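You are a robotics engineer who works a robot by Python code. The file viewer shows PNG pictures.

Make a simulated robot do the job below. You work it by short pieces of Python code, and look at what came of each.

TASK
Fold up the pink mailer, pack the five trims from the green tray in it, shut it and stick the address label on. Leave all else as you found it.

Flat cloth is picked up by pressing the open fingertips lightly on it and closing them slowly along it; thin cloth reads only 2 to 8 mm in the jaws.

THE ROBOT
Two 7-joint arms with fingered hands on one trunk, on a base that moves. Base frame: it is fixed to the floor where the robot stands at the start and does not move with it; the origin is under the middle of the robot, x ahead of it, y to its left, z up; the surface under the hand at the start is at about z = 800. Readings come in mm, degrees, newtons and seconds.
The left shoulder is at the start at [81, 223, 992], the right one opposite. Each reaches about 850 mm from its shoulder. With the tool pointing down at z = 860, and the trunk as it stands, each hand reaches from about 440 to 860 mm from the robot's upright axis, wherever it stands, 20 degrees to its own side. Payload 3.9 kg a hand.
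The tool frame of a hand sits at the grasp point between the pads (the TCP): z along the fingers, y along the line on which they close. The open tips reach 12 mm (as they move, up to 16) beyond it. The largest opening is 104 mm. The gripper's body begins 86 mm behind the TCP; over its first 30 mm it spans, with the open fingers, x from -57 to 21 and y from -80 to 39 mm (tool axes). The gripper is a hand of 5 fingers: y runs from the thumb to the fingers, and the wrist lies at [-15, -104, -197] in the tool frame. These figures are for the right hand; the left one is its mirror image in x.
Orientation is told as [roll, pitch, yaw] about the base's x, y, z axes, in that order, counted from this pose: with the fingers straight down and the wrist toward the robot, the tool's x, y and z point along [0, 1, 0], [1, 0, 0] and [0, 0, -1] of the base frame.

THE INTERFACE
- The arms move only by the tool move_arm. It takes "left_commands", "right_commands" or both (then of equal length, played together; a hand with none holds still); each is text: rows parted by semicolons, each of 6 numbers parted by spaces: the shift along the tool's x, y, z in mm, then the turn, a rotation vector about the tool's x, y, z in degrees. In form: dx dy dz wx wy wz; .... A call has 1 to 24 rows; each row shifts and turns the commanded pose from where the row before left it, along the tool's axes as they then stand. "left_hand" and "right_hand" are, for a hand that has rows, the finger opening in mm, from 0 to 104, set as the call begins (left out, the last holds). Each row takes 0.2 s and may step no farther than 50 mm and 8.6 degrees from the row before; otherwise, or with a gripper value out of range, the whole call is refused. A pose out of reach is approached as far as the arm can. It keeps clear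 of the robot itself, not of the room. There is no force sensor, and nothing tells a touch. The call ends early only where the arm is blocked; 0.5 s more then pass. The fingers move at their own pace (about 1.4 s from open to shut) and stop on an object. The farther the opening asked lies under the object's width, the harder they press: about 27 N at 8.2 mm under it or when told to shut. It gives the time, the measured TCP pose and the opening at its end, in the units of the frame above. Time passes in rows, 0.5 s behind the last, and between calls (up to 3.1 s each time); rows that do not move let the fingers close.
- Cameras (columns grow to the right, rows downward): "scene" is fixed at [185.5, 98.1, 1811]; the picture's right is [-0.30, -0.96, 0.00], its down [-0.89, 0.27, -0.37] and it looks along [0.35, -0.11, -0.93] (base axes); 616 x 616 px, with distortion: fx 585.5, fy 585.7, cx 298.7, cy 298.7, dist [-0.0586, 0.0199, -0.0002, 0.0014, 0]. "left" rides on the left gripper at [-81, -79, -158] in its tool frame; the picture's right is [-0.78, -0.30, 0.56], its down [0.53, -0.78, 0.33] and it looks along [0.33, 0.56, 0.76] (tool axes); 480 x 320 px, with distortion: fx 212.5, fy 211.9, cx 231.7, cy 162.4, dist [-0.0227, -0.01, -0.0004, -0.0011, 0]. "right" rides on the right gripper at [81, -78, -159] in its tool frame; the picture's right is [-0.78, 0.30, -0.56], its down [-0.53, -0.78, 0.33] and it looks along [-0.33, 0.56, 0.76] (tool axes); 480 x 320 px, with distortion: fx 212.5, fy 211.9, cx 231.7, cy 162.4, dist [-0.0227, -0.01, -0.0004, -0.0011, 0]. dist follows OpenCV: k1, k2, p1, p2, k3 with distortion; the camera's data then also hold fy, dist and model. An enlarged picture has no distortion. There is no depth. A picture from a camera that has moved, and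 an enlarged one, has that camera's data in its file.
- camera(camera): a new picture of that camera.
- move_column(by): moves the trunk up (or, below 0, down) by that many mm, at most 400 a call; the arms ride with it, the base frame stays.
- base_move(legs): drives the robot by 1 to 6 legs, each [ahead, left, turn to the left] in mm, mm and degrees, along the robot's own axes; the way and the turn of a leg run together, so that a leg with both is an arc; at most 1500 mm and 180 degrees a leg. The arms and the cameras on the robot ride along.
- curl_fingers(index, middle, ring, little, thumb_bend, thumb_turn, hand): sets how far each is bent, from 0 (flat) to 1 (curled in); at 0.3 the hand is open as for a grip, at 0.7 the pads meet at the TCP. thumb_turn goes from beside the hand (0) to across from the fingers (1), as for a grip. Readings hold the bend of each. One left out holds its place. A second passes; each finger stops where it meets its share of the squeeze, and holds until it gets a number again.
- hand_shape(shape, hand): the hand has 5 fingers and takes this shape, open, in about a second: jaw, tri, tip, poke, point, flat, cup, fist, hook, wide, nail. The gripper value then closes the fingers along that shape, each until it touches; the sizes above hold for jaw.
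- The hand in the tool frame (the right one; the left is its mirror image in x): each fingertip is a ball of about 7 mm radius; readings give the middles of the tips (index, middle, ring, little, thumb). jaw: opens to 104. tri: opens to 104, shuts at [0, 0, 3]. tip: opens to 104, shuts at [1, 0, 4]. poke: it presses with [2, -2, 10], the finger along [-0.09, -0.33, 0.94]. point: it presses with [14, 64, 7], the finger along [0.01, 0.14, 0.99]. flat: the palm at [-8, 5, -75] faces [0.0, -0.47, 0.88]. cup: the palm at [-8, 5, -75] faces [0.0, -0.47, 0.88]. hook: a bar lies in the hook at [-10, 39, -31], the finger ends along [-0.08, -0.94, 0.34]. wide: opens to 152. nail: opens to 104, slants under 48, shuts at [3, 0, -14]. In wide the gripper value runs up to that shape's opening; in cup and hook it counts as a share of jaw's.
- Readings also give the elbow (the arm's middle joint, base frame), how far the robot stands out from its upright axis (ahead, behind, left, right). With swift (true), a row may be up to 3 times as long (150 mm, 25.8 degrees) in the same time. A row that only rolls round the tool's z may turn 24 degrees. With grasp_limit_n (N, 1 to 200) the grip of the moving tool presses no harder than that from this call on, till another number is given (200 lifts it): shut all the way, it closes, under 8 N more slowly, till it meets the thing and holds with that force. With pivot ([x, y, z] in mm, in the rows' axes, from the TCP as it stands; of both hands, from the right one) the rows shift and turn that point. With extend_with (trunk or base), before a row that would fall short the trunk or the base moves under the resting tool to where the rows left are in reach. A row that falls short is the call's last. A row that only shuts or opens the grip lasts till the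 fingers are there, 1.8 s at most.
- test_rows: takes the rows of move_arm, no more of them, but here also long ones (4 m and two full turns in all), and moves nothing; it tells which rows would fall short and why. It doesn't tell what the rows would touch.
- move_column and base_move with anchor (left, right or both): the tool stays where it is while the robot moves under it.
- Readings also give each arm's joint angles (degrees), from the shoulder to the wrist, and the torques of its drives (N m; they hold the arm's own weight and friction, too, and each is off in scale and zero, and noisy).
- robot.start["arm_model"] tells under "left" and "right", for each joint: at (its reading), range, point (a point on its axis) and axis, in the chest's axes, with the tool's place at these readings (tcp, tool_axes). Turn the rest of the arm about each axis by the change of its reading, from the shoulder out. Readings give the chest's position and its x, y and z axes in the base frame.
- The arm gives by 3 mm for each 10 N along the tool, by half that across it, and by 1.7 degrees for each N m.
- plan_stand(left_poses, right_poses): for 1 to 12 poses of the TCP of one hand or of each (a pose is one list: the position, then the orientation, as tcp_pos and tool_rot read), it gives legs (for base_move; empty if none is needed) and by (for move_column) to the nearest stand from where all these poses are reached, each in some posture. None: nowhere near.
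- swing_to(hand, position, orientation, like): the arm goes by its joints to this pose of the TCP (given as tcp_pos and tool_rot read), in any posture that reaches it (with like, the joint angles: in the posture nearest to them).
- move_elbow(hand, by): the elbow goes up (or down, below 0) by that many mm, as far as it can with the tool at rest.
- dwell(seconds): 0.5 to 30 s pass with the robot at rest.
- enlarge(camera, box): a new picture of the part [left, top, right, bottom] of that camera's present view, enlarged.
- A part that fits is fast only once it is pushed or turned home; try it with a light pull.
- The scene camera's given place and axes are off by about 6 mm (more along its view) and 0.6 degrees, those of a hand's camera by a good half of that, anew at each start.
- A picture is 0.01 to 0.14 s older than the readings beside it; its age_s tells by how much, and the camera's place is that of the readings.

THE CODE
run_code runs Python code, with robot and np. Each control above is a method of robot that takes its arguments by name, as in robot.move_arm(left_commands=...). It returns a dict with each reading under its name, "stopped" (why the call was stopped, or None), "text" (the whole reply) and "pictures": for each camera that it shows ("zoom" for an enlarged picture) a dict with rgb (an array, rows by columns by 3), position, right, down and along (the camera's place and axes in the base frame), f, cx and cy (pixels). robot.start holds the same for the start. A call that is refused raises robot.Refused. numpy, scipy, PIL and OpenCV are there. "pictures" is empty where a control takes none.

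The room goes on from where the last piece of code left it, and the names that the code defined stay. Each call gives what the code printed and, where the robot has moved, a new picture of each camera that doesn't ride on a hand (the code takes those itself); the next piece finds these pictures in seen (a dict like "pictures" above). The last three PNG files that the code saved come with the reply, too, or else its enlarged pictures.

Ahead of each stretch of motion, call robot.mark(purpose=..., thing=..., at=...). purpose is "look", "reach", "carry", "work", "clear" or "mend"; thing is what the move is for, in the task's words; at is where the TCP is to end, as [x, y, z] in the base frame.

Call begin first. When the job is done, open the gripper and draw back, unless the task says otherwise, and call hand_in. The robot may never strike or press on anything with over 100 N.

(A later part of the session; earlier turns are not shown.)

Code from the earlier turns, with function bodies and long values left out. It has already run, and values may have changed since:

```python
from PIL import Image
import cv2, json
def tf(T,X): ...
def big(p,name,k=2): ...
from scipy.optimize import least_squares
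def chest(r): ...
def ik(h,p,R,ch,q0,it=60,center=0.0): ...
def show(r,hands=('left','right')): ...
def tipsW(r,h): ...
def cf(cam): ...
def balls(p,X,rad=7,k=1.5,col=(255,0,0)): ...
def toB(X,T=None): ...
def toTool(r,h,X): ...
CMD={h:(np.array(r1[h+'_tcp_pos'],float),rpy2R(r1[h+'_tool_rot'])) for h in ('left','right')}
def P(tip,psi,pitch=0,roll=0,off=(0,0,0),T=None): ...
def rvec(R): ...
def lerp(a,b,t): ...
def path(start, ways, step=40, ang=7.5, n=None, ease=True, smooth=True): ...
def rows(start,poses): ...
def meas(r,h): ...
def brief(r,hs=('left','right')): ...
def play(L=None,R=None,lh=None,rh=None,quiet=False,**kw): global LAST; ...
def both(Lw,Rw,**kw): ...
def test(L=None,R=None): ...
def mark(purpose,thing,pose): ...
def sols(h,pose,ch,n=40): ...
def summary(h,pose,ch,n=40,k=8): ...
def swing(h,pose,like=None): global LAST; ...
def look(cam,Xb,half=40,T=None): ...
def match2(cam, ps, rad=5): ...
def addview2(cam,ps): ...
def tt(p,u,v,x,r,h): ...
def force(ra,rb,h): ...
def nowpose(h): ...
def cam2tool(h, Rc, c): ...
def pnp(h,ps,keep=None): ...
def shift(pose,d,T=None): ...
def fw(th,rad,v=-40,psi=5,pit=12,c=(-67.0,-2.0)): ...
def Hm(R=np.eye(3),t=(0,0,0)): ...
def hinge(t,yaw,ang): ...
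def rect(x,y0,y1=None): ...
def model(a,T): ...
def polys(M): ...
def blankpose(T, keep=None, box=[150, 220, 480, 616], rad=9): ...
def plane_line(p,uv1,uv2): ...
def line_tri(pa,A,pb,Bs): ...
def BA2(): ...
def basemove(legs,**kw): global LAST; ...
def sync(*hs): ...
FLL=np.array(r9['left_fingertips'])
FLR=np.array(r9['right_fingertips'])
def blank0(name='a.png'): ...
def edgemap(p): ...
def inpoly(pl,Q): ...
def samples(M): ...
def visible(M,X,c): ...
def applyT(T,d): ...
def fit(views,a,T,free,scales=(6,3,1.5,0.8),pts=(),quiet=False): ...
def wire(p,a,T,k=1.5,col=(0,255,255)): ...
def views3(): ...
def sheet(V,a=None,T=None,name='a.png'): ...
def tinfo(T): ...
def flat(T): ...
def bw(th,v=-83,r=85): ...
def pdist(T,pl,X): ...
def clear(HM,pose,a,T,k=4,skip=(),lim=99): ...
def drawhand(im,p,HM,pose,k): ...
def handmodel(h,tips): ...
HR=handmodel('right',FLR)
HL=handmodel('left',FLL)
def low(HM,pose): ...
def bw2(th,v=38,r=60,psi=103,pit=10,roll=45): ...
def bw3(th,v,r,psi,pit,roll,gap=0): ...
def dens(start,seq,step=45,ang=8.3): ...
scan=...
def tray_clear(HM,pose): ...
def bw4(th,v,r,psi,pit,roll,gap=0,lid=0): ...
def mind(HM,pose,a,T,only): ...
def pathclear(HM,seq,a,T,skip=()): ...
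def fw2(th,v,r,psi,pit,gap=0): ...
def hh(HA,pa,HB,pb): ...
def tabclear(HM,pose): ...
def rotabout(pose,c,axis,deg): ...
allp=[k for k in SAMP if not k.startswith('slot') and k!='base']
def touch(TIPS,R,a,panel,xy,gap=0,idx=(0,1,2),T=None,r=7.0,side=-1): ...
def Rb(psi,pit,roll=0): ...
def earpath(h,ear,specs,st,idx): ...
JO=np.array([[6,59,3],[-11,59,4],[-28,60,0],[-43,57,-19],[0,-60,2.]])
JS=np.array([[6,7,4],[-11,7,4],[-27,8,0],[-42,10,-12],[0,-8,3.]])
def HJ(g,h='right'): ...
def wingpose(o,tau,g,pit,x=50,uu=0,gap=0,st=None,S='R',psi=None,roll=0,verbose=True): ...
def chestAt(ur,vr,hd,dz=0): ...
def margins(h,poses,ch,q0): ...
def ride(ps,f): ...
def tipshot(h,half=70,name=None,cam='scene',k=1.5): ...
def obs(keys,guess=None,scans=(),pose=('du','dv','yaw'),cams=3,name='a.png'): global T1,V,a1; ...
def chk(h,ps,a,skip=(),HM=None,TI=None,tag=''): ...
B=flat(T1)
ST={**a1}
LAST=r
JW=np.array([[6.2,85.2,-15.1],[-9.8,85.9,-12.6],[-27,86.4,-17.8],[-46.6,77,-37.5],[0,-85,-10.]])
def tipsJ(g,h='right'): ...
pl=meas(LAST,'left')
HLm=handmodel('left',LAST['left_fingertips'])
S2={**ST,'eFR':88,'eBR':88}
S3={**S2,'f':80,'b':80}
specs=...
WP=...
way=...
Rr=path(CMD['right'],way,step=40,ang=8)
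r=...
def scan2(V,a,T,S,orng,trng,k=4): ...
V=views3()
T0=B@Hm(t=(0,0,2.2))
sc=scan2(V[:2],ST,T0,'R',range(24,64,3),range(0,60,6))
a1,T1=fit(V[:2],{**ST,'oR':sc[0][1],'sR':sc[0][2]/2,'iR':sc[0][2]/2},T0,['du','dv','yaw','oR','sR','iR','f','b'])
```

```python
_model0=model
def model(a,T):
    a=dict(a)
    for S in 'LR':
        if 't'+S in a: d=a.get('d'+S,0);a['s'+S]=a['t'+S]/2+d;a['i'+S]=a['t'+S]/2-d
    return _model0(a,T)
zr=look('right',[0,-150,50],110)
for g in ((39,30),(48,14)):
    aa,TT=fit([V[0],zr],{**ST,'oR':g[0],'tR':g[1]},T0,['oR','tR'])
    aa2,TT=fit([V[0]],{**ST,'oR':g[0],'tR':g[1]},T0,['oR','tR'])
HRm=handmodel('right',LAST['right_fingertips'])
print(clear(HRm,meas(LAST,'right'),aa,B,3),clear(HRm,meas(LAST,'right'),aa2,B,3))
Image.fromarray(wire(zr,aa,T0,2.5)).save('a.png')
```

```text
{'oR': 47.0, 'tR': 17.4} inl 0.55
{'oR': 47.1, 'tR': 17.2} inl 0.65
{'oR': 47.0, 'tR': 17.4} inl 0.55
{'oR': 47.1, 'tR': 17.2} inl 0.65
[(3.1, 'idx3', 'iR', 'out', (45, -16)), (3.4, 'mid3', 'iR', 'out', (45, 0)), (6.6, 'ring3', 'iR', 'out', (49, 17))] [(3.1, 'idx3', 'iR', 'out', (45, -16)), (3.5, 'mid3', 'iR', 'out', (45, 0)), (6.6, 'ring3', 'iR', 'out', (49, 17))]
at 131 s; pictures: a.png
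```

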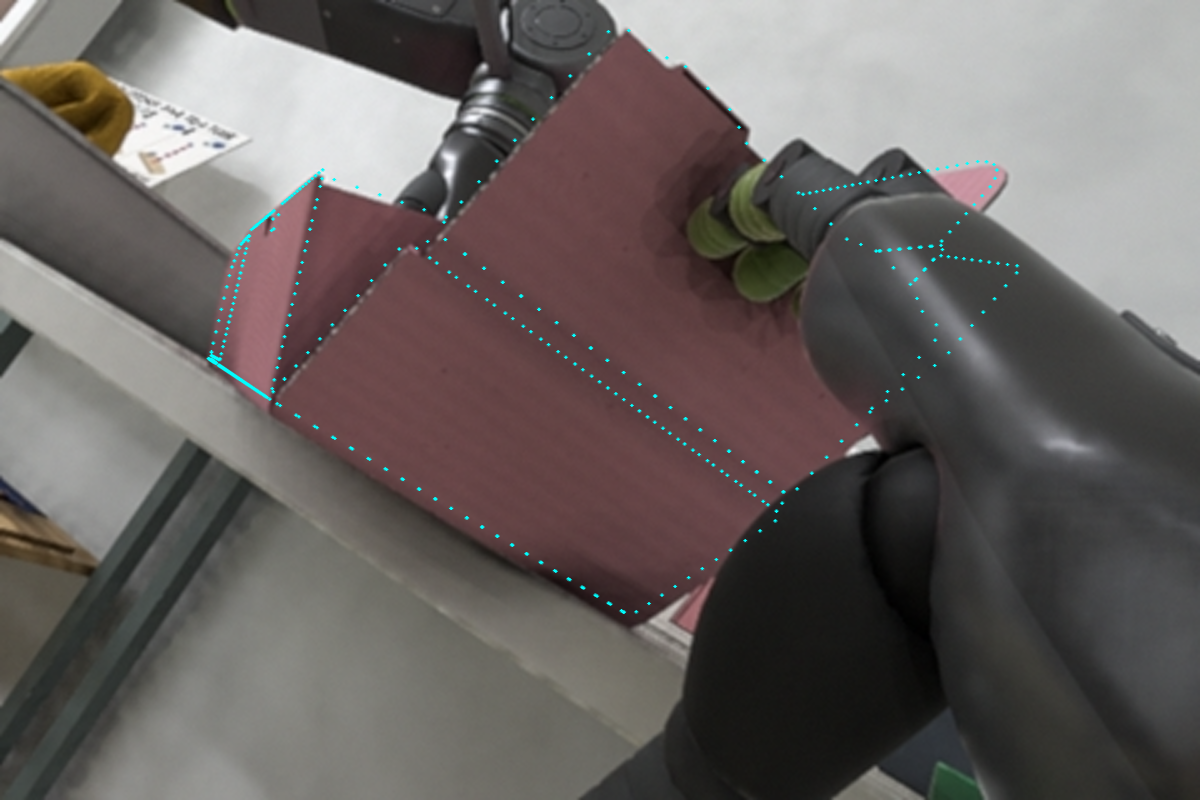

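```python
def pinchpose(o,tau,x,thumb,S='R',uu=0,gap=2,st=None,psi=None,verbose=True,d=0):
    # middle fingertip on the inner wall at x, thumb tip at (|v|,w)=thumb
    h='right' if S=='R' else 'left';sg=-1 if S=='R' else 1;st=ST if st is None else st;psi=-sg*90 if psi is None else psi
    a={**st,'o'+S:o,'t'+S:tau,'d'+S:d};Tp=model(a,B)['i'+S][0];F=toB(tf(Tp,[x,0,-(7.9+gap)]));F[0]=uu
    def res(z):
        TI=tipsJ(z[0],h);D=toB(B[:3,3]+Rb(psi,z[1])@(TI[4]-TI[1]));return [F[1]+D[1]-sg*thumb[0],F[2]+D[2]-thumb[1]]
    z=least_squares(res,[60,20]).x;g,pit=z;R=Rb(psi,pit);TI=tipsJ(g,h);ps=(tf(B,F)-R@TI[1],R)
    if verbose: print(o,tau,'g %.0f pit %.0f'%(g,pit),'tips',toB(ps[0]+TI[[1,4]]@R.T).round().tolist(),'inner',mind(HJ(g,h),ps,a,B,['i'+S])[:2],'outer',mind(HJ(g,h),ps,a,B,['o'+S,'s'+S]),'oth',mind(HJ(g,h),ps,a,B,[k for k in allp+['base'] if k not in('i'+S,'o'+S,'s'+S,'eF'+S,'eB'+S)]),'tab',tabclear(HJ(g,h),ps)[0],'hh',hh(HJ(g,h),ps,HLm,pl)[0] if S=='R' else '')
    return ps,g
WP=[wingpose(o,t,g,p_,st=S2,gap=2,x=45,psi=ps_) for o,t,g,p_,ps_ in ((62,26,135,62,86),(76,37,118,58,87),(87,50,104,52,88))]
PP=[pinchpose(o,t,x,th,st=S3,uu=2) for o,t,x,th in ((90,65,46,(122,42)),(90,85,46,(119,42)),(90,105,46,(119,40)),(90,130,47,(119,36)),(90,155,48,(119,28)),(90,178,48,(118,22)))]
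print(margins('right',WP+[p_[0] for p_ in PP],chest(LAST),LAST['right_joint angles']))
test(R=path(CMD['right'],WP+[p_[0] for p_ in PP]))
```

```text
62 26 135 62 tips [[0.0, -153.0, 112.0], [-15.0, -224.0, -23.0]] inner (2.5, 'mid3') outer (38.7, 'mid3', 'sR') oth (56.2, 'idx3', 'eFR') tab (99.0, 'th3') hh 164.5
76 37 118 58 tips [[-0.0, -116.0, 119.0], [-14.0, -187.0, 6.0]] inner (2.5, 'mid3') outer (38.7, 'mid3', 'sR') oth (43.5, 'idx3', 'eFR') tab (75.5, 'th3') hh 131.5
87 50 104 52 tips [[-0.0, -83.0, 113.0], [-14.0, -157.0, 21.0]] inner (2.5, 'mid3') outer (38.7, 'mid3', 'sR') oth (42.2, 'th3', 'eFR') tab (59.3, 'th3') hh 100.3
90 65 g 67 pit 49 tips [[2.0, -67.0, 103.0], [-9.0, -122.0, 42.0]] inner (2.5, 'mid3') outer (6.1, 'th3', 'oR') oth (33.9, 'palm', 'flR') tab 49.0 hh 83.0
90 85 g 61 pit 39 tips [[2.0, -59.0, 88.0], [-9.0, -119.0, 42.0]] inner (2.5, 'mid3') outer (3.1, 'th3', 'oR') oth (34.5, 'th3', 'base') tab 47.8 hh 70.2
90 105 g 55 pit 27 tips [[2.0, -56.0, 71.0], [-9.0, -119.0, 40.0]] inner (2.5, 'mid3') outer (3.1, 'th3', 'oR') oth (32.6, 'th3', 'base') tab 46.3 hh 63.2
90 130 g 46 pit 14 tips [[2.0, -60.0, 50.0], [-9.0, -119.0, 36.0]] inner (2.5, 'mid3') outer (3.1, 'th3', 'oR') oth (28.8, 'th3', 'base') tab 43.1 hh 56.9
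90 155 g 32 pit 6 tips [[2.0, -72.0, 32.0], [-9.0, -119.0, 28.0]] inner (2.5, 'mid3') outer (3.1, 'th3', 'oR') oth (21.3, 'th3', 'base') tab 25.1 hh 55.4
90 178 g 13 pit 2 tips [[2.0, -90.0, 22.0], [-9.0, -118.0, 22.0]] inner (2.5, 'idx3') outer (2.1, 'th3', 'oR') oth (13.6, 'mid3', 'base') tab 17.0 hh 61.7
[38, 41, 44, 44, 44, 43, 39, 37, 37]
every row is in reach
right fingertips at the last pose, as now bent (base frame): [[241.0, -61.0, 844.0], [256.0, -69.0, 842.0], [270.0, -76.0, 846.0], [282.0, -91.0, 865.0], [168.0, -210.0, 838.0]]
at 131 s; pictures: scene
```

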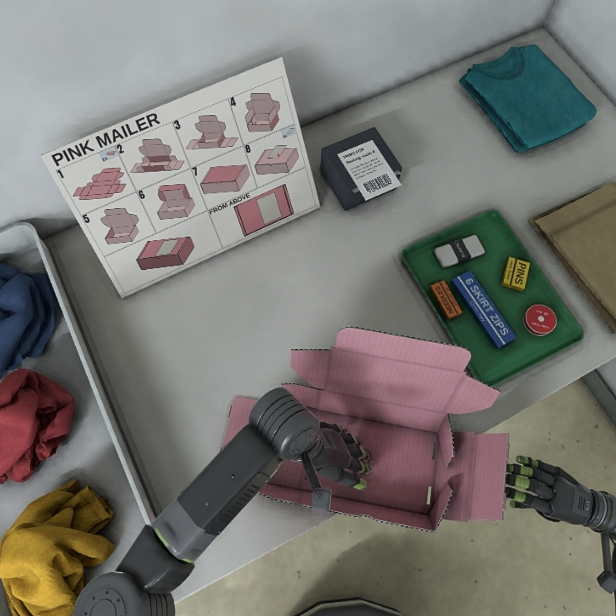

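```python
Rr=[wingpose(o,t,g,p_,st=S2,gap=2,x=45,psi=ps_,uu=u_,verbose=False) for o,t,g,p_,ps_,u_ in ((53,20,136,63,86,0),(60,24,121,62,86,0),(68,30,106,60,87,0),(75,37,91,57,88,1),(82,45,77,55,89,1),(87,55,67,52,90,2))]+[PP[0][0]]
Rr=dens(CMD['right'],Rr);print(len(Rr))
mark('work','right side wing of the pink mailer',Rr[-1])
r=play(R=Rr,rh=67)
V=views3();sc=scan2(V[:2],{**ST,'eFR':88,'eBR':88},T0,'R',range(78,104,3),range(36,96,6));print(sc)
a1,T1=fit(V[:2],{**ST,'eFR':90,'eBR':90,'oR':sc[0][1],'tR':sc[0][2]},T0,['du','dv','yaw','oR','tR','f','b','eFR','eBR']);sheet(V,a1,T1)
print(r['right_fingertips'])
zl=look('left',[0,-100,55],95);Image.fromarray(np.hstack([wire(zl,a1,T1,2),cv2.resize(np.ascontiguousarray(zl['rgb']),None,fx=2,fy=2)])).save('b.png')
```

```text
7
t 132.8 stopped None
  right tcpB [ -7.1 -98.3  75.3] err [ 1.9 -1.7  0.2] [-0.  -0.1 -0.4] gap 58.1 idx [-13.2 -72.4  99.9] mid [  4.9 -73.2 100.5] thb [  -7.3 -116.7   48.1] 
    q [29.0, 34.5, -11.5, 96.1, 113.5, -63.0, -65.4] tq [11.56, 4.67, 3.66, 4.6, 0.34, 0.33, -0.01]
[(62, 99, 48), (53, 102, 42), (32, 102, 36), (27, 96, 54)]
{'du': 1.9, 'dv': -1.6, 'yaw': 0.1, 'oR': 100.4, 'tR': 47.0, 'f': 62.7, 'b': 65.1, 'eFR': 107.5, 'eBR': 116.6} inl 0.43
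[[6.2, 35.5, 3.6], [-11.9, 35.5, 2.6], [-27.2, 40.9, 0.5], [-43.8, 43.3, -12.5], [0.1, -32.6, 3.8]]
at 134 s; pictures: scene, a.png, b.png
```

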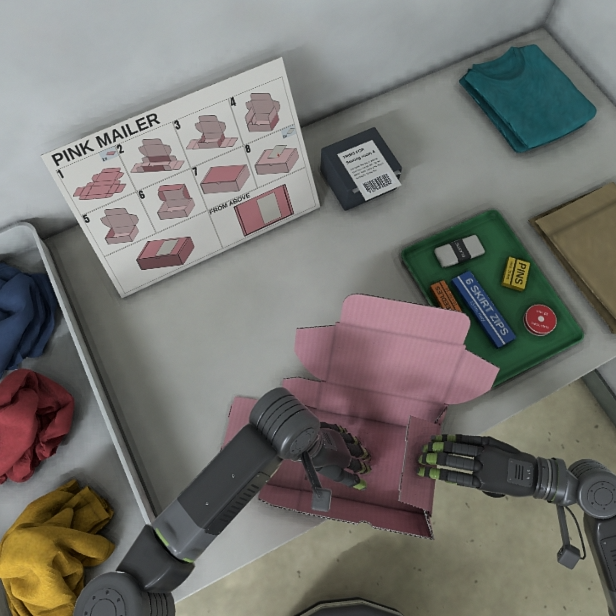

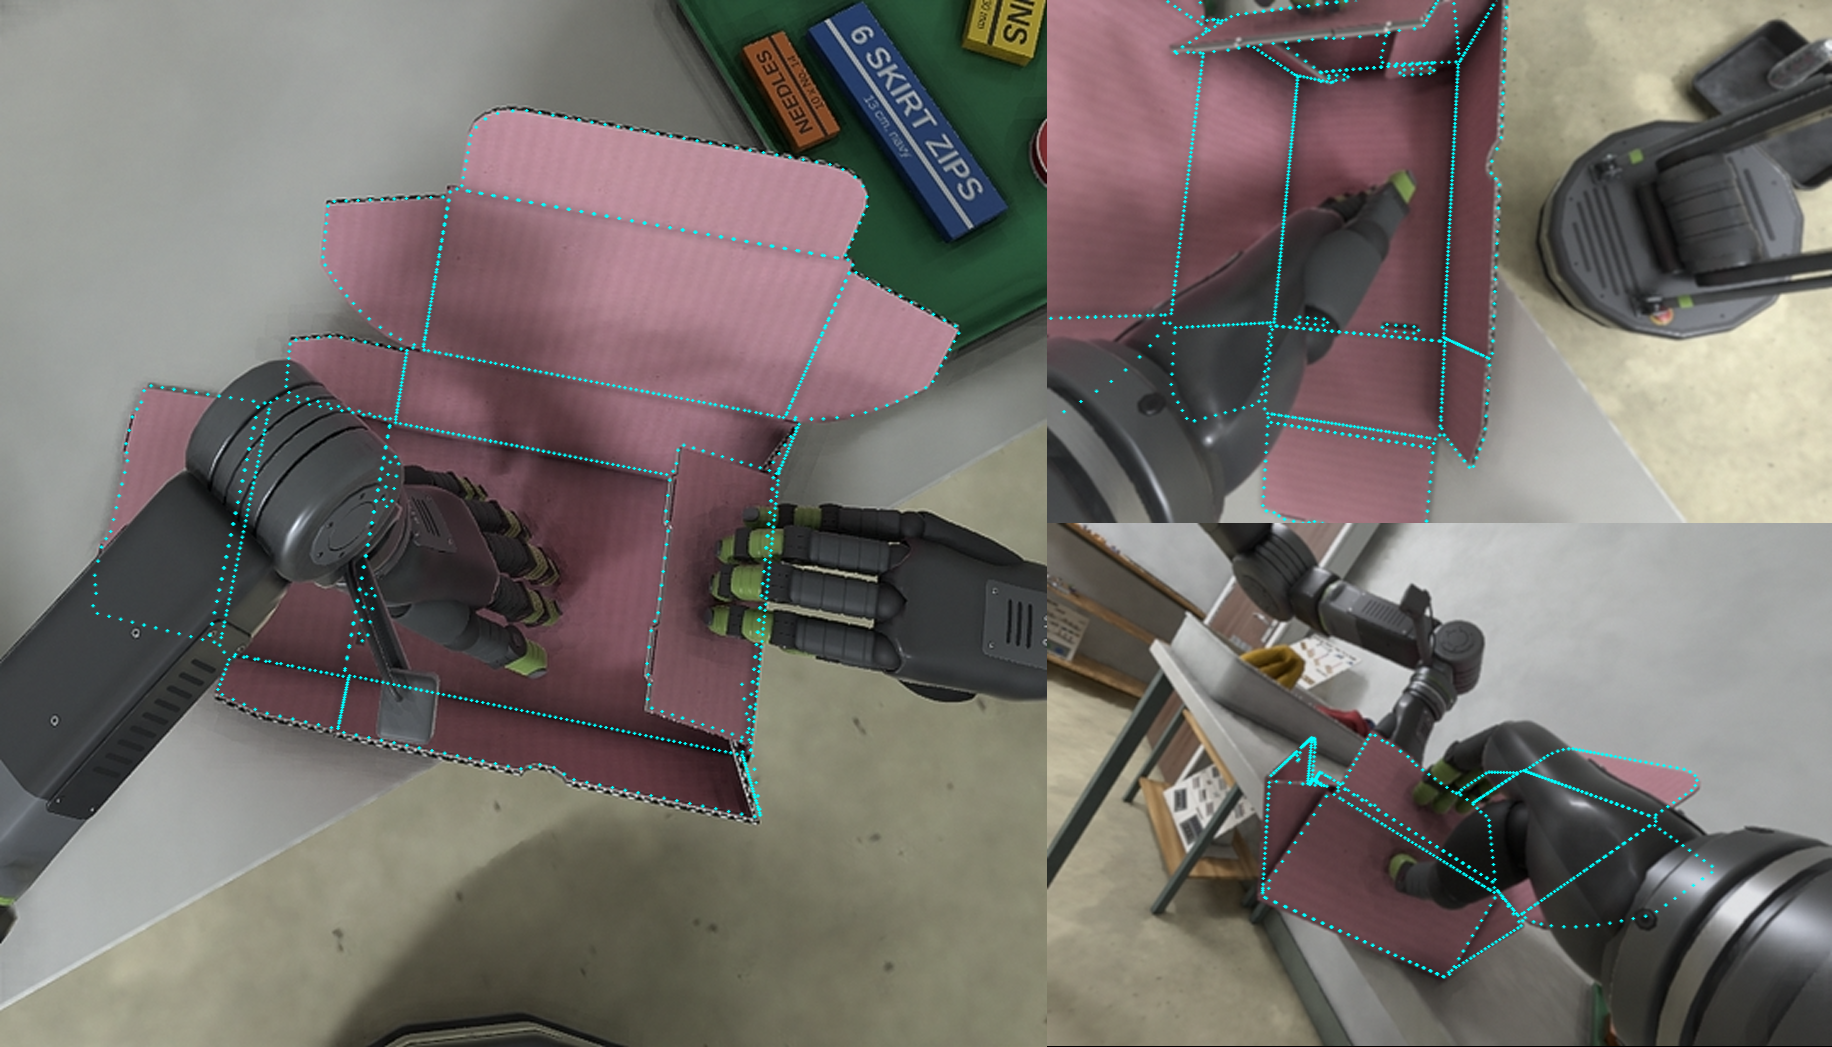

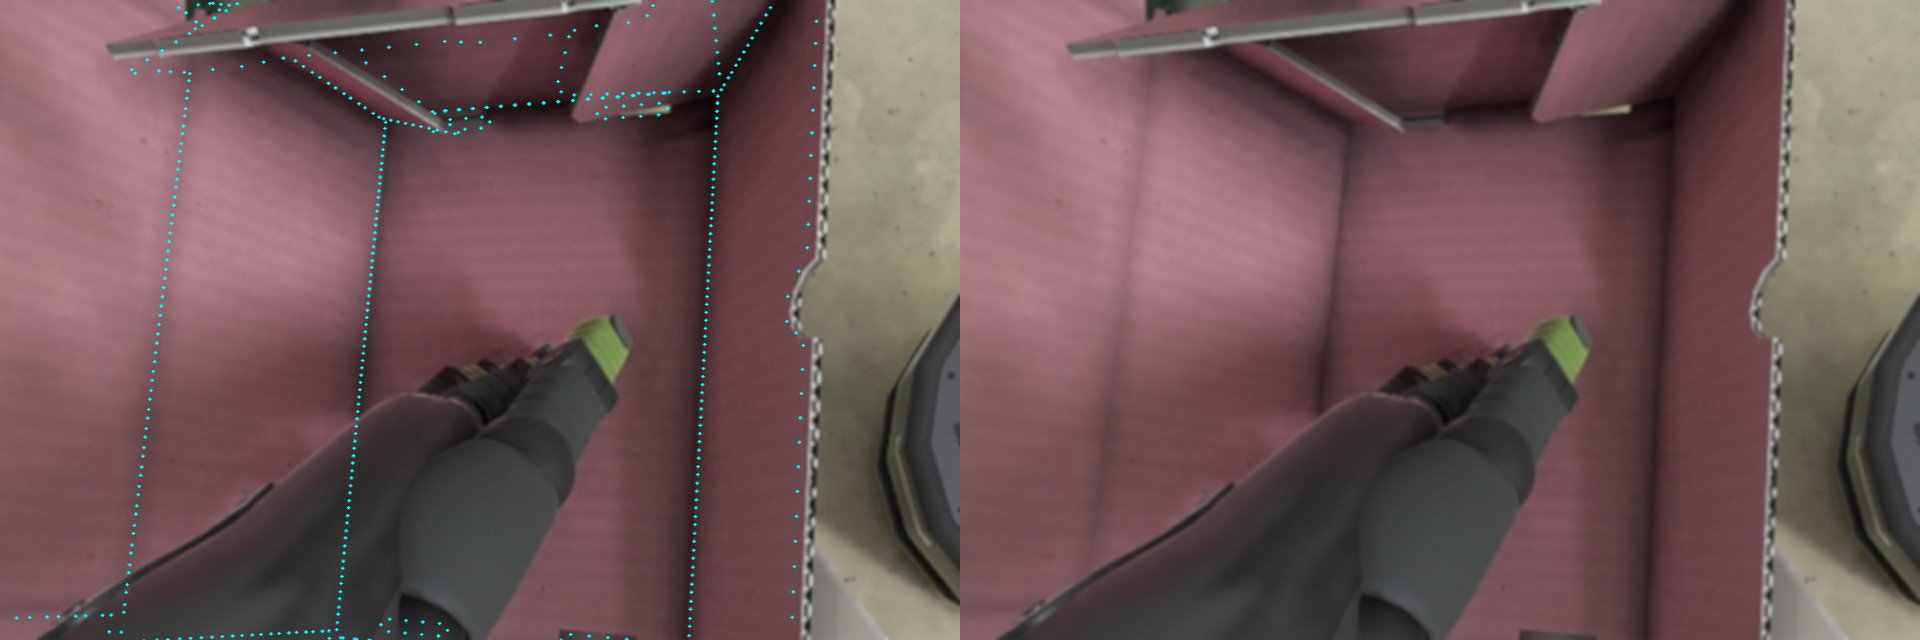

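```python
rr=robot.camera(camera='right');print(list(rr.keys()))
if 'right_fingertips' in rr: print(rr['right_fingertips'],rr['right_finger_gap'],toB(tipsW(rr,'right')))
z=look('scene',[0,-100,60],100);big(z,'a.png',2)
```

```text
['stopped', 'text', 'taken', 'pictures']
at 134 s; pictures: a.png
```

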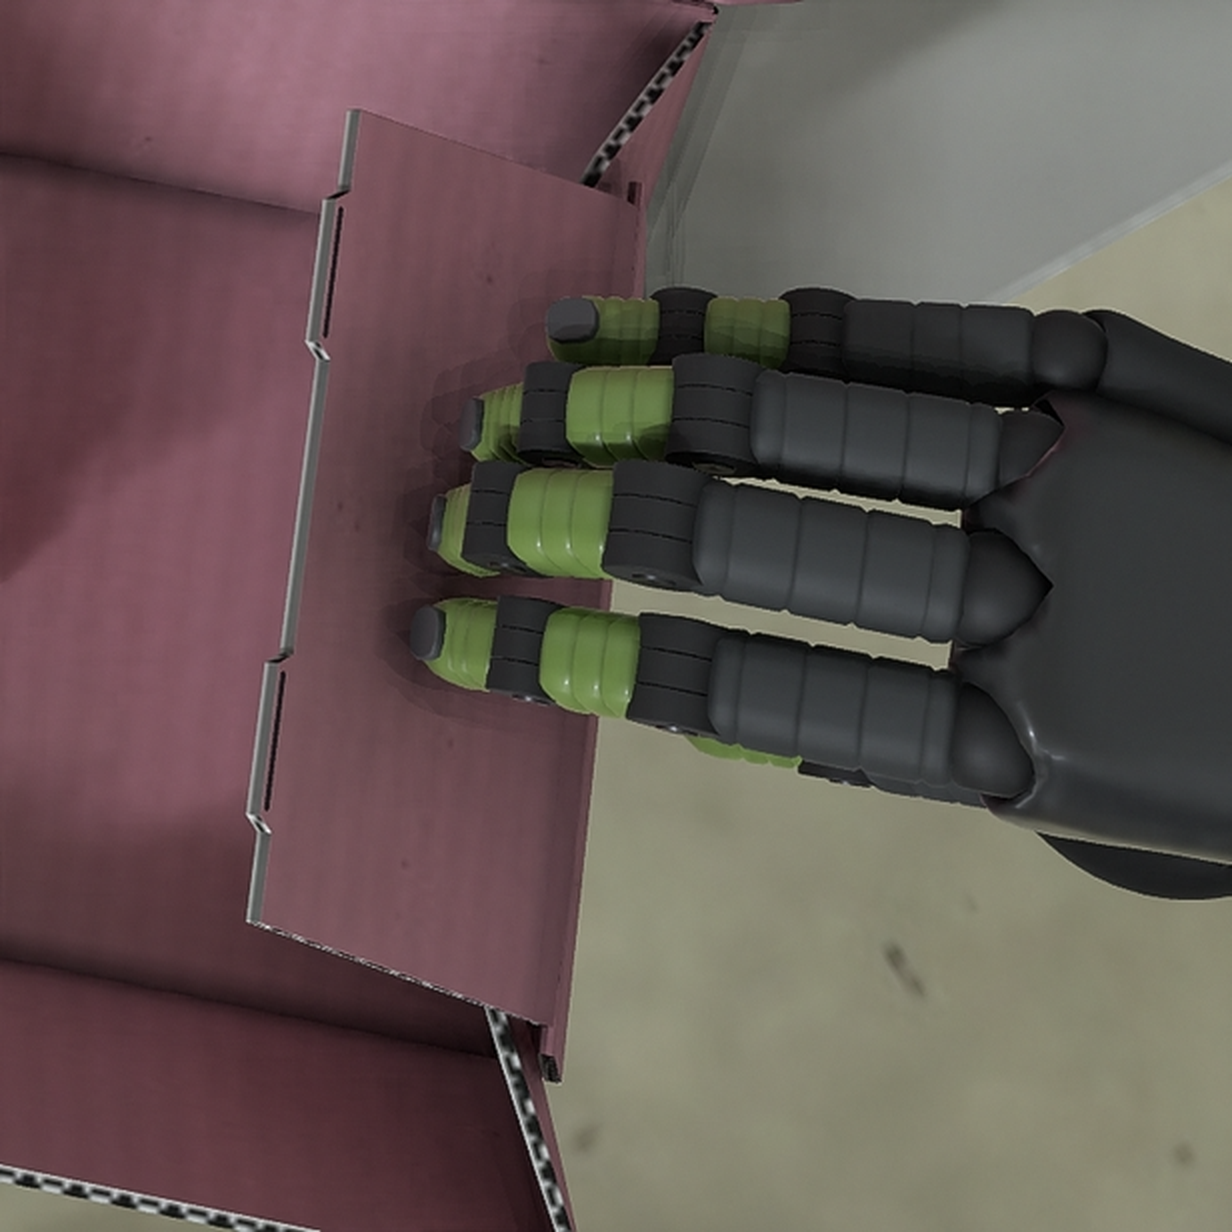

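```python
S3={**ST,'eFR':88,'eBR':88,'f':75,'b':75}
PP=[pinchpose(o,t,x,th,st=S3,uu=2) for o,t,x,th in ((89,72,45,(123,43)),(88,88,46,(122,42)),(88,104,46,(121,41)))]
Rr=path(CMD['right'],[p_[0] for p_ in PP],step=10,ang=5);print(len(Rr))
mark('work','right inner wall of the pink mailer',Rr[-1]);r0=LAST
r=play(R=Rr,rh=59)
print(r['right_fingertips'],'F',force(r0,r,'right'))
def wingobs(S,g,orng,trng,keys=('f','b'),cams=(0,1)):
    global V,a1,T1
    V=views3();T0=B@Hm(t=(0,0,2.2));a={**ST,**g};W=[V[i] for i in cams]
    for k in keys:
        if k in('f','b'): sc=scan(V[:1],a,T0,k,range(56,96,2));a[k]=sc[0][1];print(k,sc)
    out=[]
    for t in trng:
        sc=scan(W,{**a,'t'+S:t},T0,'o'+S,orng,1)[0];out.append((sc[0],sc[1],t))
    out.sort(reverse=True);print(out[:4])
    a1,T1=fit(W,{**a,'o'+S:out[0][1],'t'+S:out[0][2]},T0,['du','dv','yaw','o'+S,'t'+S]+list(keys));sheet(V,a1,T1)
wingobs('R',{'eFR':95,'eBR':95,'oR':90,'tR':95},range(80,104,3),range(66,120,6))
z=look('scene',[0,-100,60],100);zl=look('left',[0,-100,55],95)
Image.fromarray(np.hstack([cv2.resize(np.ascontiguousarray(z['rgb']),(800,800)),cv2.resize(np.ascontiguousarray(zl['rgb']),(1200,800),interpolation=cv2.INTER_CUBIC)])).save('b.png')
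```

```text
89 72 g 65 pit 46 tips [[2.0, -66.0, 99.0], [-9.0, -123.0, 43.0]] inner (2.5, 'mid3') outer (6.4, 'th3', 'oR') oth (36.7, 'th3', 'base') tab 50.2 hh 80.5
88 88 g 61 pit 38 tips [[2.0, -61.0, 87.0], [-9.0, -122.0, 42.0]] inner (2.5, 'mid3') outer (4.6, 'th3', 'oR') oth (35.4, 'th3', 'base') tab 49.0 hh 72.0
88 104 g 56 pit 29 tips [[2.0, -58.0, 74.0], [-9.0, -121.0, 41.0]] inner (2.5, 'mid3') outer (3.7, 'th3', 'oR') oth (34.2, 'th3', 'base') tab 47.8 hh 66.4
6
t 135.9 stopped None
  right tcpB [ -8.2 -91.9  62.3] err [ 0.8 -1.   1.9] [ 0.  -0.1 -0.3] gap 60.2 idx [-13.9 -57.3  77. ] mid [  2.8 -55.8  77.4] thb [  -8.  -122.6   42.1] 
    q [40.1, 40.1, -23.6, 100.3, 97.3, -65.0, -47.1] tq [11.93, 4.05, 3.51, 3.5, 0.12, 0.06, 0.06]
[[5.8, 37.3, 3.8], [-10.9, 38.9, 4.3], [-25.7, 37.8, -0.9], [-43.3, 39.6, -12.0], [-0.4, -36.7, 2.8]] F [-0.3  0.3  1.3]
f [(20, 56), (17, 86), (16, 88)]
b [(177, 56), (70, 88), (70, 58)]
[(206, 101, 102), (205, 101, 96), (202, 101, 108), (202, 101, 78)]
{'du': 1.6, 'dv': -0.6, 'yaw': -0.0, 'oR': 109.6, 'tR': 35.0, 'f': 55.5, 'b': 56.9} inl 0.39
at 136 s; pictures: scene, a.png, b.png
```

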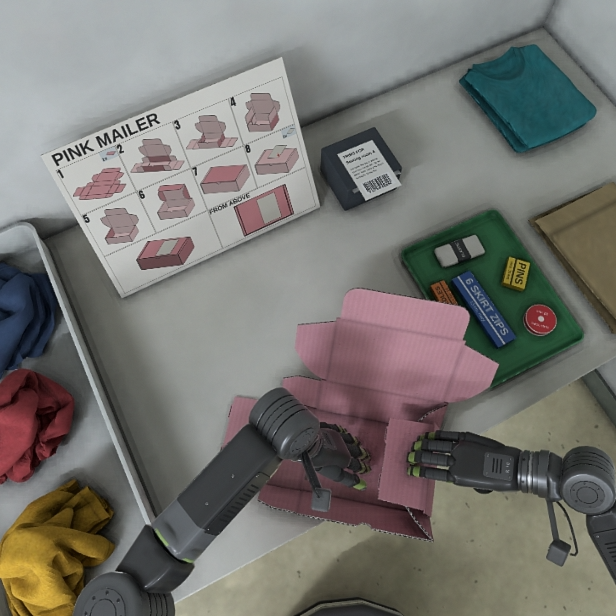

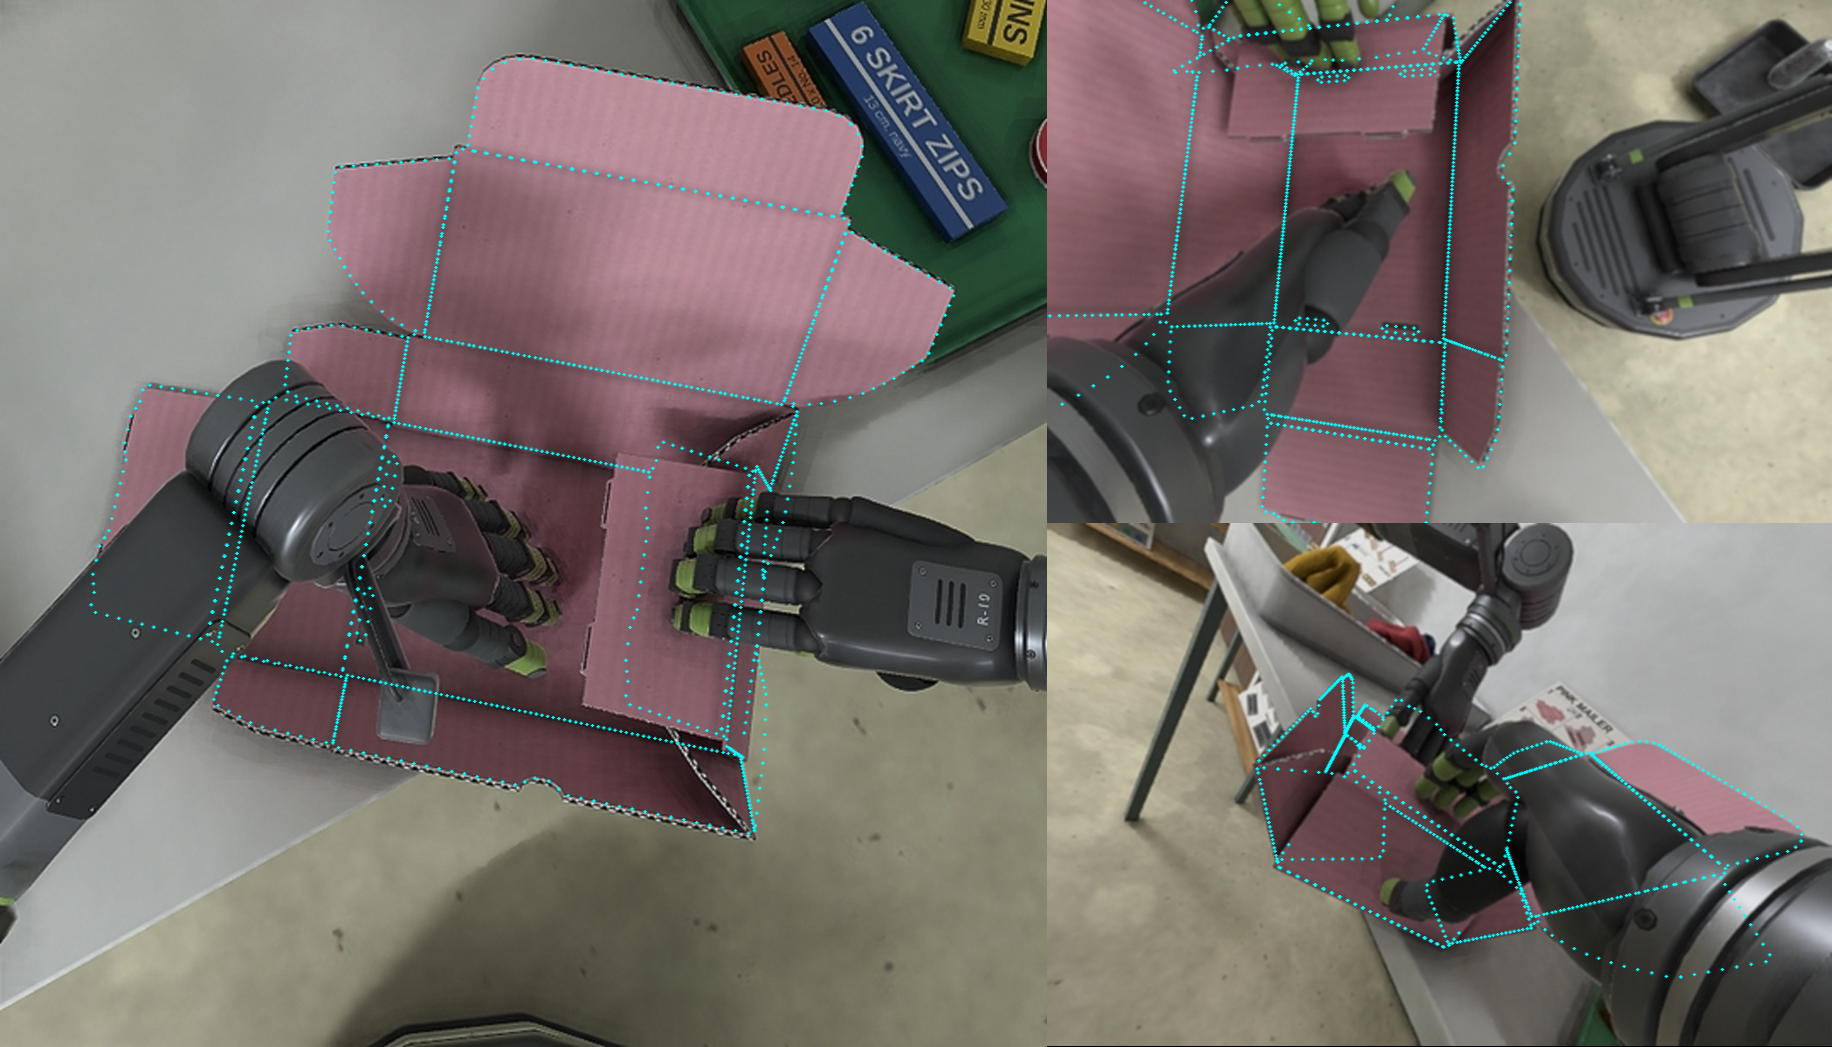

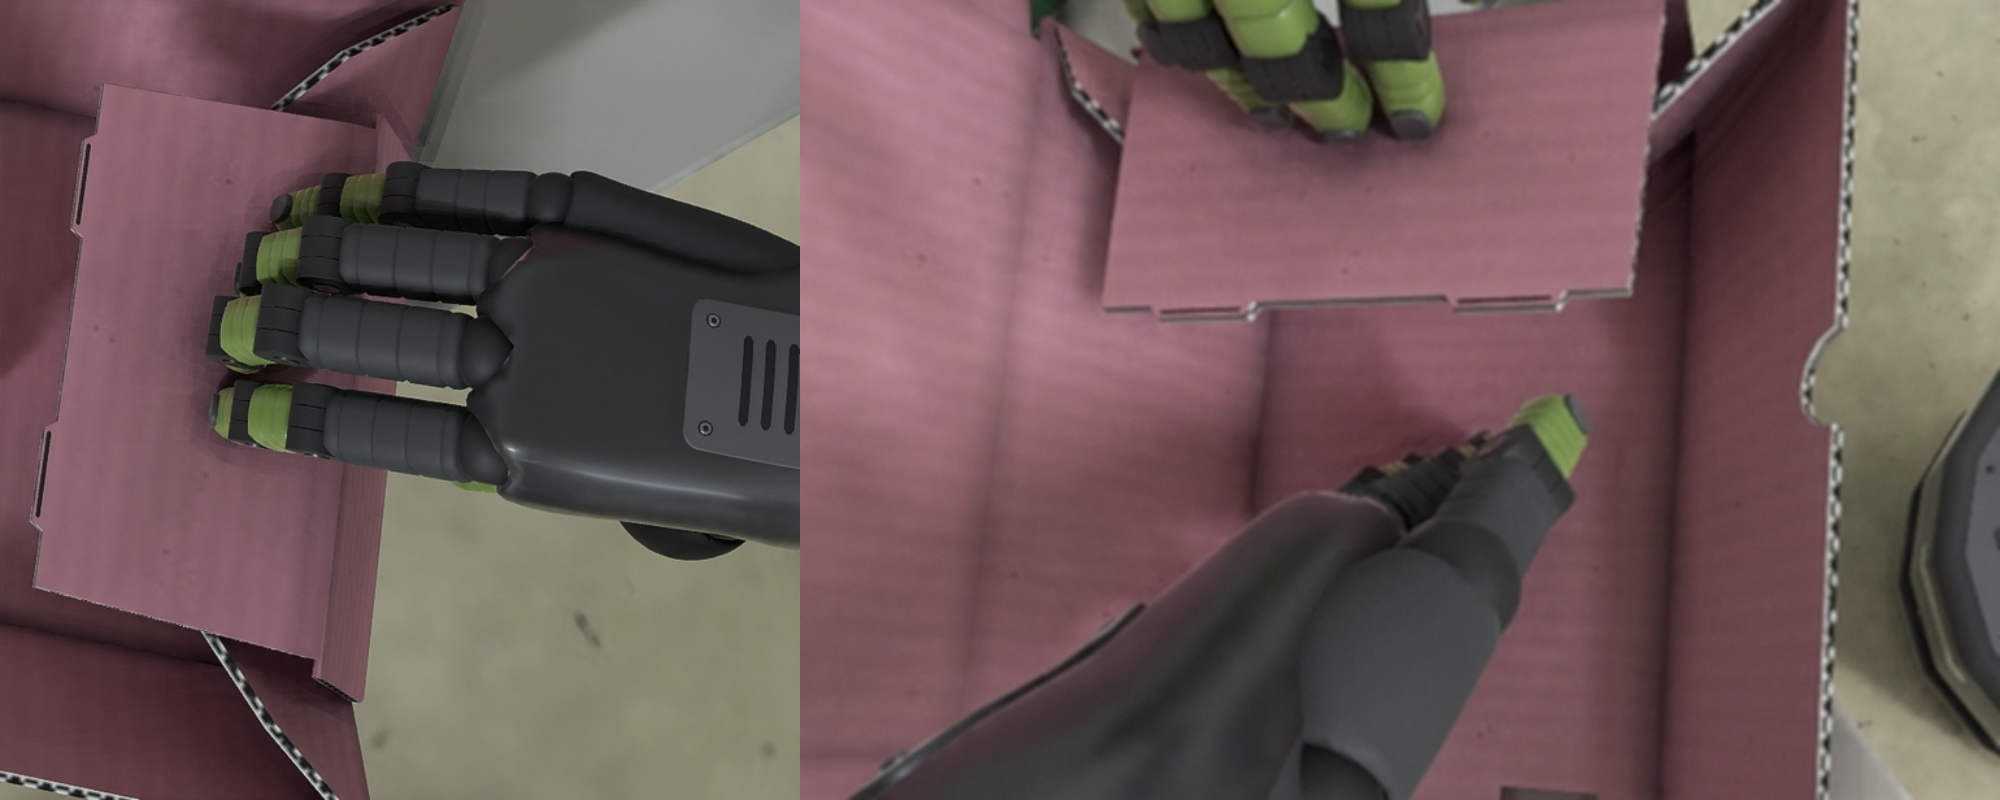

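```python
T0=B@Hm(t=(0,0,2.2))
a1,T1=fit(V[:2],{**ST,'f':56,'b':57,'oR':112,'tR':72,'eFR':135,'eBR':138},T0,['du','dv','yaw','oR','tR','f','b','eFR','eBR'])
print(clear(handmodel('right',LAST['right_fingertips']),meas(LAST,'right'),a1,B,3))
JW=np.array([[5.4,82,-13.8],[-11.2,83.1,-13.1],[-27.9,83.9,-17],[-45.5,75.6,-35.6],[0.5,-82.9,-14.4]]);_HJ={}
SC={**ST,'f':91,'b':91,'eFL':82,'eBL':82,'oR':90,'tR':90,'eFR':90,'eBR':90,'lid':3}
ch=chest(LAST);qL=LAST['left_joint angles']
for gam in (15,25,35,45):
  for psi in (0,-10):
    g=142;TI=tipsJ(g,'left');ps=P([78,93,44],psi,0,-(90-gam),off=TI[1])
    q,e,m,pts=ik('left',*ps,ch,qL,center=0.3)
    print(gam,psi,toB(ps[0]+TI@ps[1].T).round().astype(int).tolist(),[c[:3] for c in clear(HJ(g,'left'),ps,SC,B,5)],'low',low(HJ(g,'left'),ps),q.round(),round(e),round(m))
```

```text
{'du': 1.4, 'dv': -0.7, 'yaw': -0.0, 'oR': 108.9, 'tR': 69.6, 'f': 55.7, 'b': 56.8, 'eFR': 142.0, 'eBR': 143.1} inl 0.44
[(-0.6, 'idx3', 'iR', 'out', (23, -13)), (-0.3, 'mid3', 'iR', 'out', (25, 2)), (3.8, 'ring3', 'iR', 'out', (21, 17))]
15 0 [[77, 89, 60], [78, 93, 44], [79, 101, 29], [72, 124, 17], [-78, 91, 56]] [(-4.4, 'th3', 'eFL'), (-4.4, 'th3', 'f'), (-3.5, 'idx2', 'b'), (-3.5, 'idx2', 'eBL'), (-3.5, 'idx3', 'b')] low (10.7, 'lit3') [ 46.  31. -40.  81. 111. -44.  13.] 0 53
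15 -10 [[77, 90, 60], [78, 93, 44], [80, 101, 29], [77, 124, 17], [-76, 119, 56]] [(-1.1, 'idx2', 'b'), (-1.1, 'idx2', 'eBL'), (-1.1, 'idx3', 'b'), (-1.1, 'idx3', 'eBL'), (0.3, 'idx2', 'flL')] low (10.7, 'lit3') [ 51.  26. -38.  67. 117. -61.   3.] 0 47
25 0 [[77, 87, 59], [78, 93, 44], [79, 104, 30], [72, 128, 23], [-78, 89, 55]] [(-6.7, 'idx2', 'b'), (-6.2, 'th3', 'eFL'), (-6.2, 'th3', 'f'), (-5.5, 'idx2', 'flL'), (-4.7, 'idx2', 'eBL')] low (16.4, 'lit3') [ 52.  34. -47.  85. 102. -42.  21.] 0 57
25 -10 [[76, 87, 59], [78, 93, 44], [81, 103, 30], [78, 128, 23], [-76, 117, 55]] [(-5.0, 'idx2', 'flL'), (-4.0, 'idx2', 'b'), (-3.2, 'idx1', 'flL'), (-2.9, 'idx2', 'eBL'), (-1.9, 'idx3', 'b')] low (16.4, 'lit3') [ 55.  30. -43.  73. 110. -57.   7.] 0 53
35 0 [[77, 84, 58], [78, 93, 44], [79, 106, 33], [72, 131, 29], [-78, 88, 54]] [(-7.6, 'th2', 'f'), (-7.6, 'th3', 'f'), (-7.2, 'idx2', 'flL'), (-6.1, 'th2', 'eFL'), (-6.1, 'th3', 'eFL')] low (22.8, 'lit3') [ 57.  36. -53.  89.  91. -43.  30.] 0 55
35 -10 [[76, 84, 58], [78, 93, 44], [81, 105, 33], [78, 131, 29], [-77, 115, 54]] [(-8.4, 'idx2', 'flL'), (-4.7, 'idx2', 'b'), (-4.5, 'idx1', 'flL'), (-2.6, 'idx3', 'b'), (-2.3, 'idx2', 'lid')] low (22.8, 'lit3') [ 59.  32. -49.  78. 103. -55.  12.] 0 55
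45 0 [[77, 82, 56], [78, 93, 44], [79, 108, 35], [72, 133, 36], [-78, 86, 53]] [(-7.1, 'idx2', 'flL'), (-7.1, 'idx2', 'lid'), (-6.6, 'th2', 'f'), (-6.6, 'th3', 'f'), (-4.7, 'idx2', 'b')] low (28.4, 'ring3') [ 62.  37. -58.  92.  80. -46.  39.] 0 52
45 -10 [[75, 82, 56], [78, 93, 44], [81, 107, 35], [79, 133, 36], [-77, 113, 53]] [(-8.5, 'idx2', 'flL'), (-5.9, 'idx2', 'lid'), (-4.3, 'idx2', 'b'), (-3.6, 'idx1', 'flL'), (-3.3, 'idx3', 'b')] low (28.4, 'ring3') [ 63.  34. -54.  83.  94. -54.  18.] 0 57
at 136 s; pictures: none, as the robot has not moved
```

```python
SR={**ST,'f':60,'b':61,'oR':55,'tR':35,'eFR':76,'eBR':77}
mo=tipsJ(59)[1]
rel=[P([2,v,w],90,p_,0,off=mo) for v,w,p_ in ((-72,89,35),(-98,102,42),(-130,105,46),(-165,100,46))]
def fwgrip(th,v0,h_,back=0,side=0):
    t=np.radians(th);return P([-69-(h_+back)*np.cos(t)+side*np.sin(t),v0,1+(h_+back)*np.sin(t)+side*np.cos(t)],0,90-th,0)
way=[P([-70,-178,105],65,40,0,off=mo),P([-105,-120,112],25,32,0,off=mo),fwgrip(60,-28,42,back=42),fwgrip(60,-28,42)]
R1=path(CMD['right'],rel,step=26,ang=6);R2=path(rel[-1],way,step=42,ang=8.2)
print(len(R1),len(R2),[c for c in pathclear(HJ(59),R2,SR,B)])
print(margins('right',[way[-1],fwgrip(90,-28,42)],chest(LAST),LAST['right_joint angles']));test(R=(R1+R2)[::2]+[R2[-1]])
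SF={**SR,'f':90};gp=fwgrip(90,-28,42);
def earpath(h,ear,specs,st,idx,other=None):
    TI,HM=(FLR,HR) if h=='right' else (FLL,HL);sg={'eFL':1,'eFR':-1,'eBL':-1,'eBR':1}[ear];out=[];q=LAST[h+'_joint angles']
    for ph,rho,hh_,psi,pit,roll,gap in specs:
        a={**st,ear:ph};ps,i=touch(TI,Rb(psi,pit,roll),a,ear,(rho,sg*hh_),gap,idx);q,e,m,_=ik(h,*ps,chest(LAST),q,center=0.3)
        print(ph,'f',i,toB(ps[0]+TI[i]@ps[1].T).round(),'ear',mind(HM,ps,a,B,[ear])[:2],'oth',mind(HM,ps,a,B,[k for k in allp+['base'] if k!=ear]),'q',q.round(),round(e,1),round(m),'hh',hh(HM,ps,*other) if other else '');out.append(ps)
    return out
EFL=earpath('left','eFL',[(0,55,36,-78,-12,0,14),(15,55,36,-78,-12,0,0),(40,54,36,-78,-12,0,0),(65,50,36,-78,-12,0,0),(90,48,36,-82,-12,0,1),(115,47,36,-90,-14,0,1),(140,47,38,-96,-18,0,1),(160,48,42,-100,-24,0,1),(175,48,46,-104,-30,0,0)],SF,(0,1,2),(HJ(2),gp))
```

```text
6 14 [(5.0, 'mid2', 'iR'), (8.1, 'mid2', 'iR'), (11.7, 'mid2', 'iR'), (11.5, 'mid2', 'iR'), (5.2, 'mid2', 'iR'), (6.1, 'ring2', 'iR'), (5.7, 'ring2', 'iR'), (14.1, 'ring2', 'iR'), (24.7, 'ring2', 'iR'), (30.1, 'lit3', 'iR'), (32.9, 'ring3', 'eFR'), (30.9, 'idx3', 'f'), (29.1, 'mid3', 'f'), (29.1, 'idx3', 'f')]
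[16, 2]
right hand would fall short: row 7, 8, 9, 10, 11 (row 7: joint 4 at its end (1 is at the shoulder); short by 30.0 mm and 14.0 degrees; another posture of the arm reaches the last pose; with extend_with the robot looks for a place from which the rows are in reach)
right fingertips at the last pose, as now bent (base frame): [[204.0, -42.0, 853.0], [197.0, -57.0, 854.0], [188.0, -70.0, 857.0], [175.0, -82.0, 868.0], [144.0, -17.0, 817.0]]
0 f 2 [-91. 160.  37.] ear (9.1, 'lit3') oth (34.2, 'ring3', 'oL') q [ 76.  53. -66.  96.  98. -83. -55.] 0.0 32 hh (159.3, 'th3', 'cam')
15 f 2 [-62. 160.  37.] ear (0.5, 'ring3') oth (25.6, 'mid3', 'oL') q [ 79.  49. -69.  89.  99. -83. -57.] 0.0 32 hh (158.7, 'mid3', 'idx3')
40 f 2 [-40. 152.  37.] ear (0.5, 'ring3') oth (23.2, 'mid3', 'oL') q [ 81.  45. -72.  85.  99. -82. -58.] 0.0 33 hh (148.2, 'mid3', 'idx3')
65 f 1 [-27. 134.  37.] ear (0.5, 'mid3') oth (28.6, 'mid3', 'oL') q [ 85.  39. -74.  76. 100. -83. -60.] 0.0 32 hh (142.4, 'mid3', 'idx2')
90 f 1 [-21. 114.  37.] ear (1.5, 'mid3') oth (23.9, 'idx3', 'f') q [ 86.  35. -76.  72. 101. -83. -63.] 0.0 32 hh (124.1, 'mid3', 'idx2')
115 f 1 [-23.  94.  37.] ear (1.5, 'mid3') oth (18.0, 'idx3', 'f') q [ 89.  30. -79.  68. 102. -86. -70.] 0.0 29 hh (103.7, 'mid3', 'idx2')
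140 f 0 [-32.  75.  39.] ear (1.5, 'idx3') oth (3.3, 'th3', 'f') q [ 92.  22. -83.  62. 102. -87. -73.] 0.0 28 hh (76.3, 'mid3', 'idx2')
160 f 0 [-44.  63.  43.] ear (1.5, 'idx3') oth (5.0, 'th3', 'f') q [ 96.  21. -87.  67. 100. -87. -70.] 0.0 28 hh (60.1, 'mid3', 'idx2')
175 f 0 [-57.  58.  47.] ear (0.5, 'idx3') oth (4.7, 'idx3', 'f') q [100.  19. -92.  72.  99. -88. -68.] 0.0 27 hh (51.4, 'mid3', 'idx2')
at 136 s; pictures: scene
```

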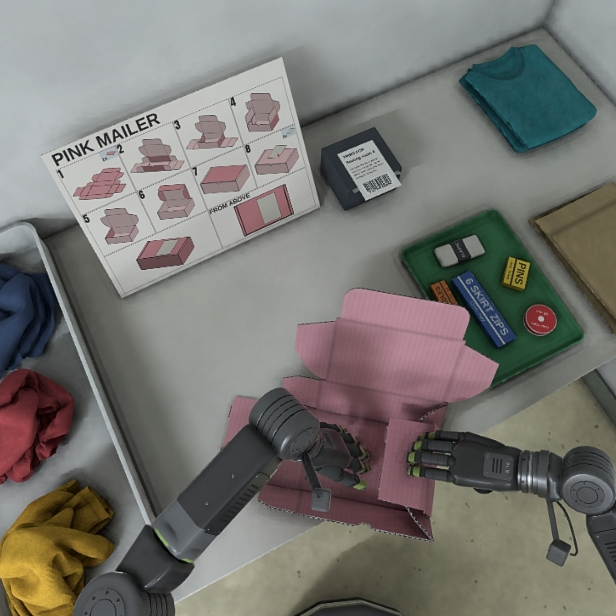

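```python
SB={**SF,'eFL':85}
EBL=earpath('left','eBL',[(-4,46,38,-92,-8,0,14),(15,46,33,-92,-8,0,0),(40,47,30,-90,-8,0,0),(65,49,29,-88,-8,0,1),(90,48,28,-84,-8,0,2),(115,47,28,-78,-8,0,2),(140,47,28,-70,-8,0,1),(165,47,28,-58,-8,0,0)],SB,(0,1,2),(HJ(2),fwgrip(90,-10,42)))
cup=P([78,95,40],-4,0,-68,off=tipsJ(142,'left')[1])
c0,Rc=chest(LAST)
for dz in (0,80,120,160):
    c_=(c0+[0,0,dz],Rc)
    print(dz,'R',margins('right',[rel[-1],way[0],way[1],fwgrip(60,-10,42,back=42),fwgrip(60,-10,42),fwgrip(90,-10,42)],c_,LAST['right_joint angles']),margins('right',[p_[0] for p_ in PP],c_,LAST['right_joint angles']),'L',margins('left',EFL[::2]+EBL[::2]+[cup],c_,LAST['left_joint angles']))
```

```text
-4 f 0 [109. 150.  22.] ear (5.2, 'idx2') oth (37.2, 'idx3', 'oL') q [  92.    1.  -68.    2.   95.  -90. -108.] 75.3 0 hh (200.9, 'idx3', 'idx1')
15 f 0 [ 81. 152.  32.] ear (-2.1, 'idx2') oth (25.5, 'idx3', 'oL') q [  93.    2.  -69.    2.   96.  -93. -108.] 52.8 0 hh (182.5, 'idx3', 'idx1')
40 f 0 [ 62. 146.  39.] ear (0.5, 'idx3') oth (21.5, 'mid3', 'b') q [  93.    2.  -70.    2.   98.  -94. -106.] 31.9 0 hh (166.2, 'idx3', 'idx1')
65 f 1 [ 48. 134.  46.] ear (1.5, 'mid3') oth (35.8, 'lit3', 'flL') q [ 107.  -23.  -73.    2.   92. -105. -151.] 372.6 0 hh (146.8, 'mid3', 'idx1')
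90 f 1 [ 41. 115.  49.] ear (2.5, 'mid3') oth (20.4, 'idx3', 'eFL') q [ 109.  -23.  -75.    2.   92. -106. -153.] 381.3 0 hh (125.2, 'idx3', 'idx1')
115 f 1 [42. 94. 48.] ear (2.5, 'mid3') oth (15.3, 'idx3', 'eFL') q [ 111.  -23.  -76.    2.   92. -106. -154.] 394.8 0 hh (104.6, 'idx3', 'idx1')
140 f 2 [50. 75. 43.] ear (1.5, 'ring3') oth (10.6, 'th3', 'eFL') q [ 112.  -23.  -78.    2.   91. -106. -158.] 423.8 0 hh (70.4, 'idx3', 'idx1')
165 f 2 [65. 62. 35.] ear (0.5, 'ring3') oth (12.4, 'ring3', 'b') q [ 115.  -23.  -78.    2.   92. -104. -157.] 469.3 0 hh (28.5, 'cam', 'cam')
0 R [42, 11, -125, 11, 16, 2] [47, 45, 44] L [32, 32, 31, 27, 26, -76, -32, -332, -354, -817]
80 R [41, 19, -43, 12, 19, 12] [50, 51, 51] L [39, 38, 36, 32, 30, -87, -41, -381, -419, -845]
120 R [39, 25, 1, 12, 19, 14] [49, 51, 52] L [43, 41, 39, 34, 32, -96, -49, -414, -453, -928]
160 R [38, 31, 8, 9, 18, 16] [47, 50, 52] L [47, 44, 41, 37, 34, -96, -51, 16, 47, 42]
at 136 s; pictures: none, as the robot has not moved
```

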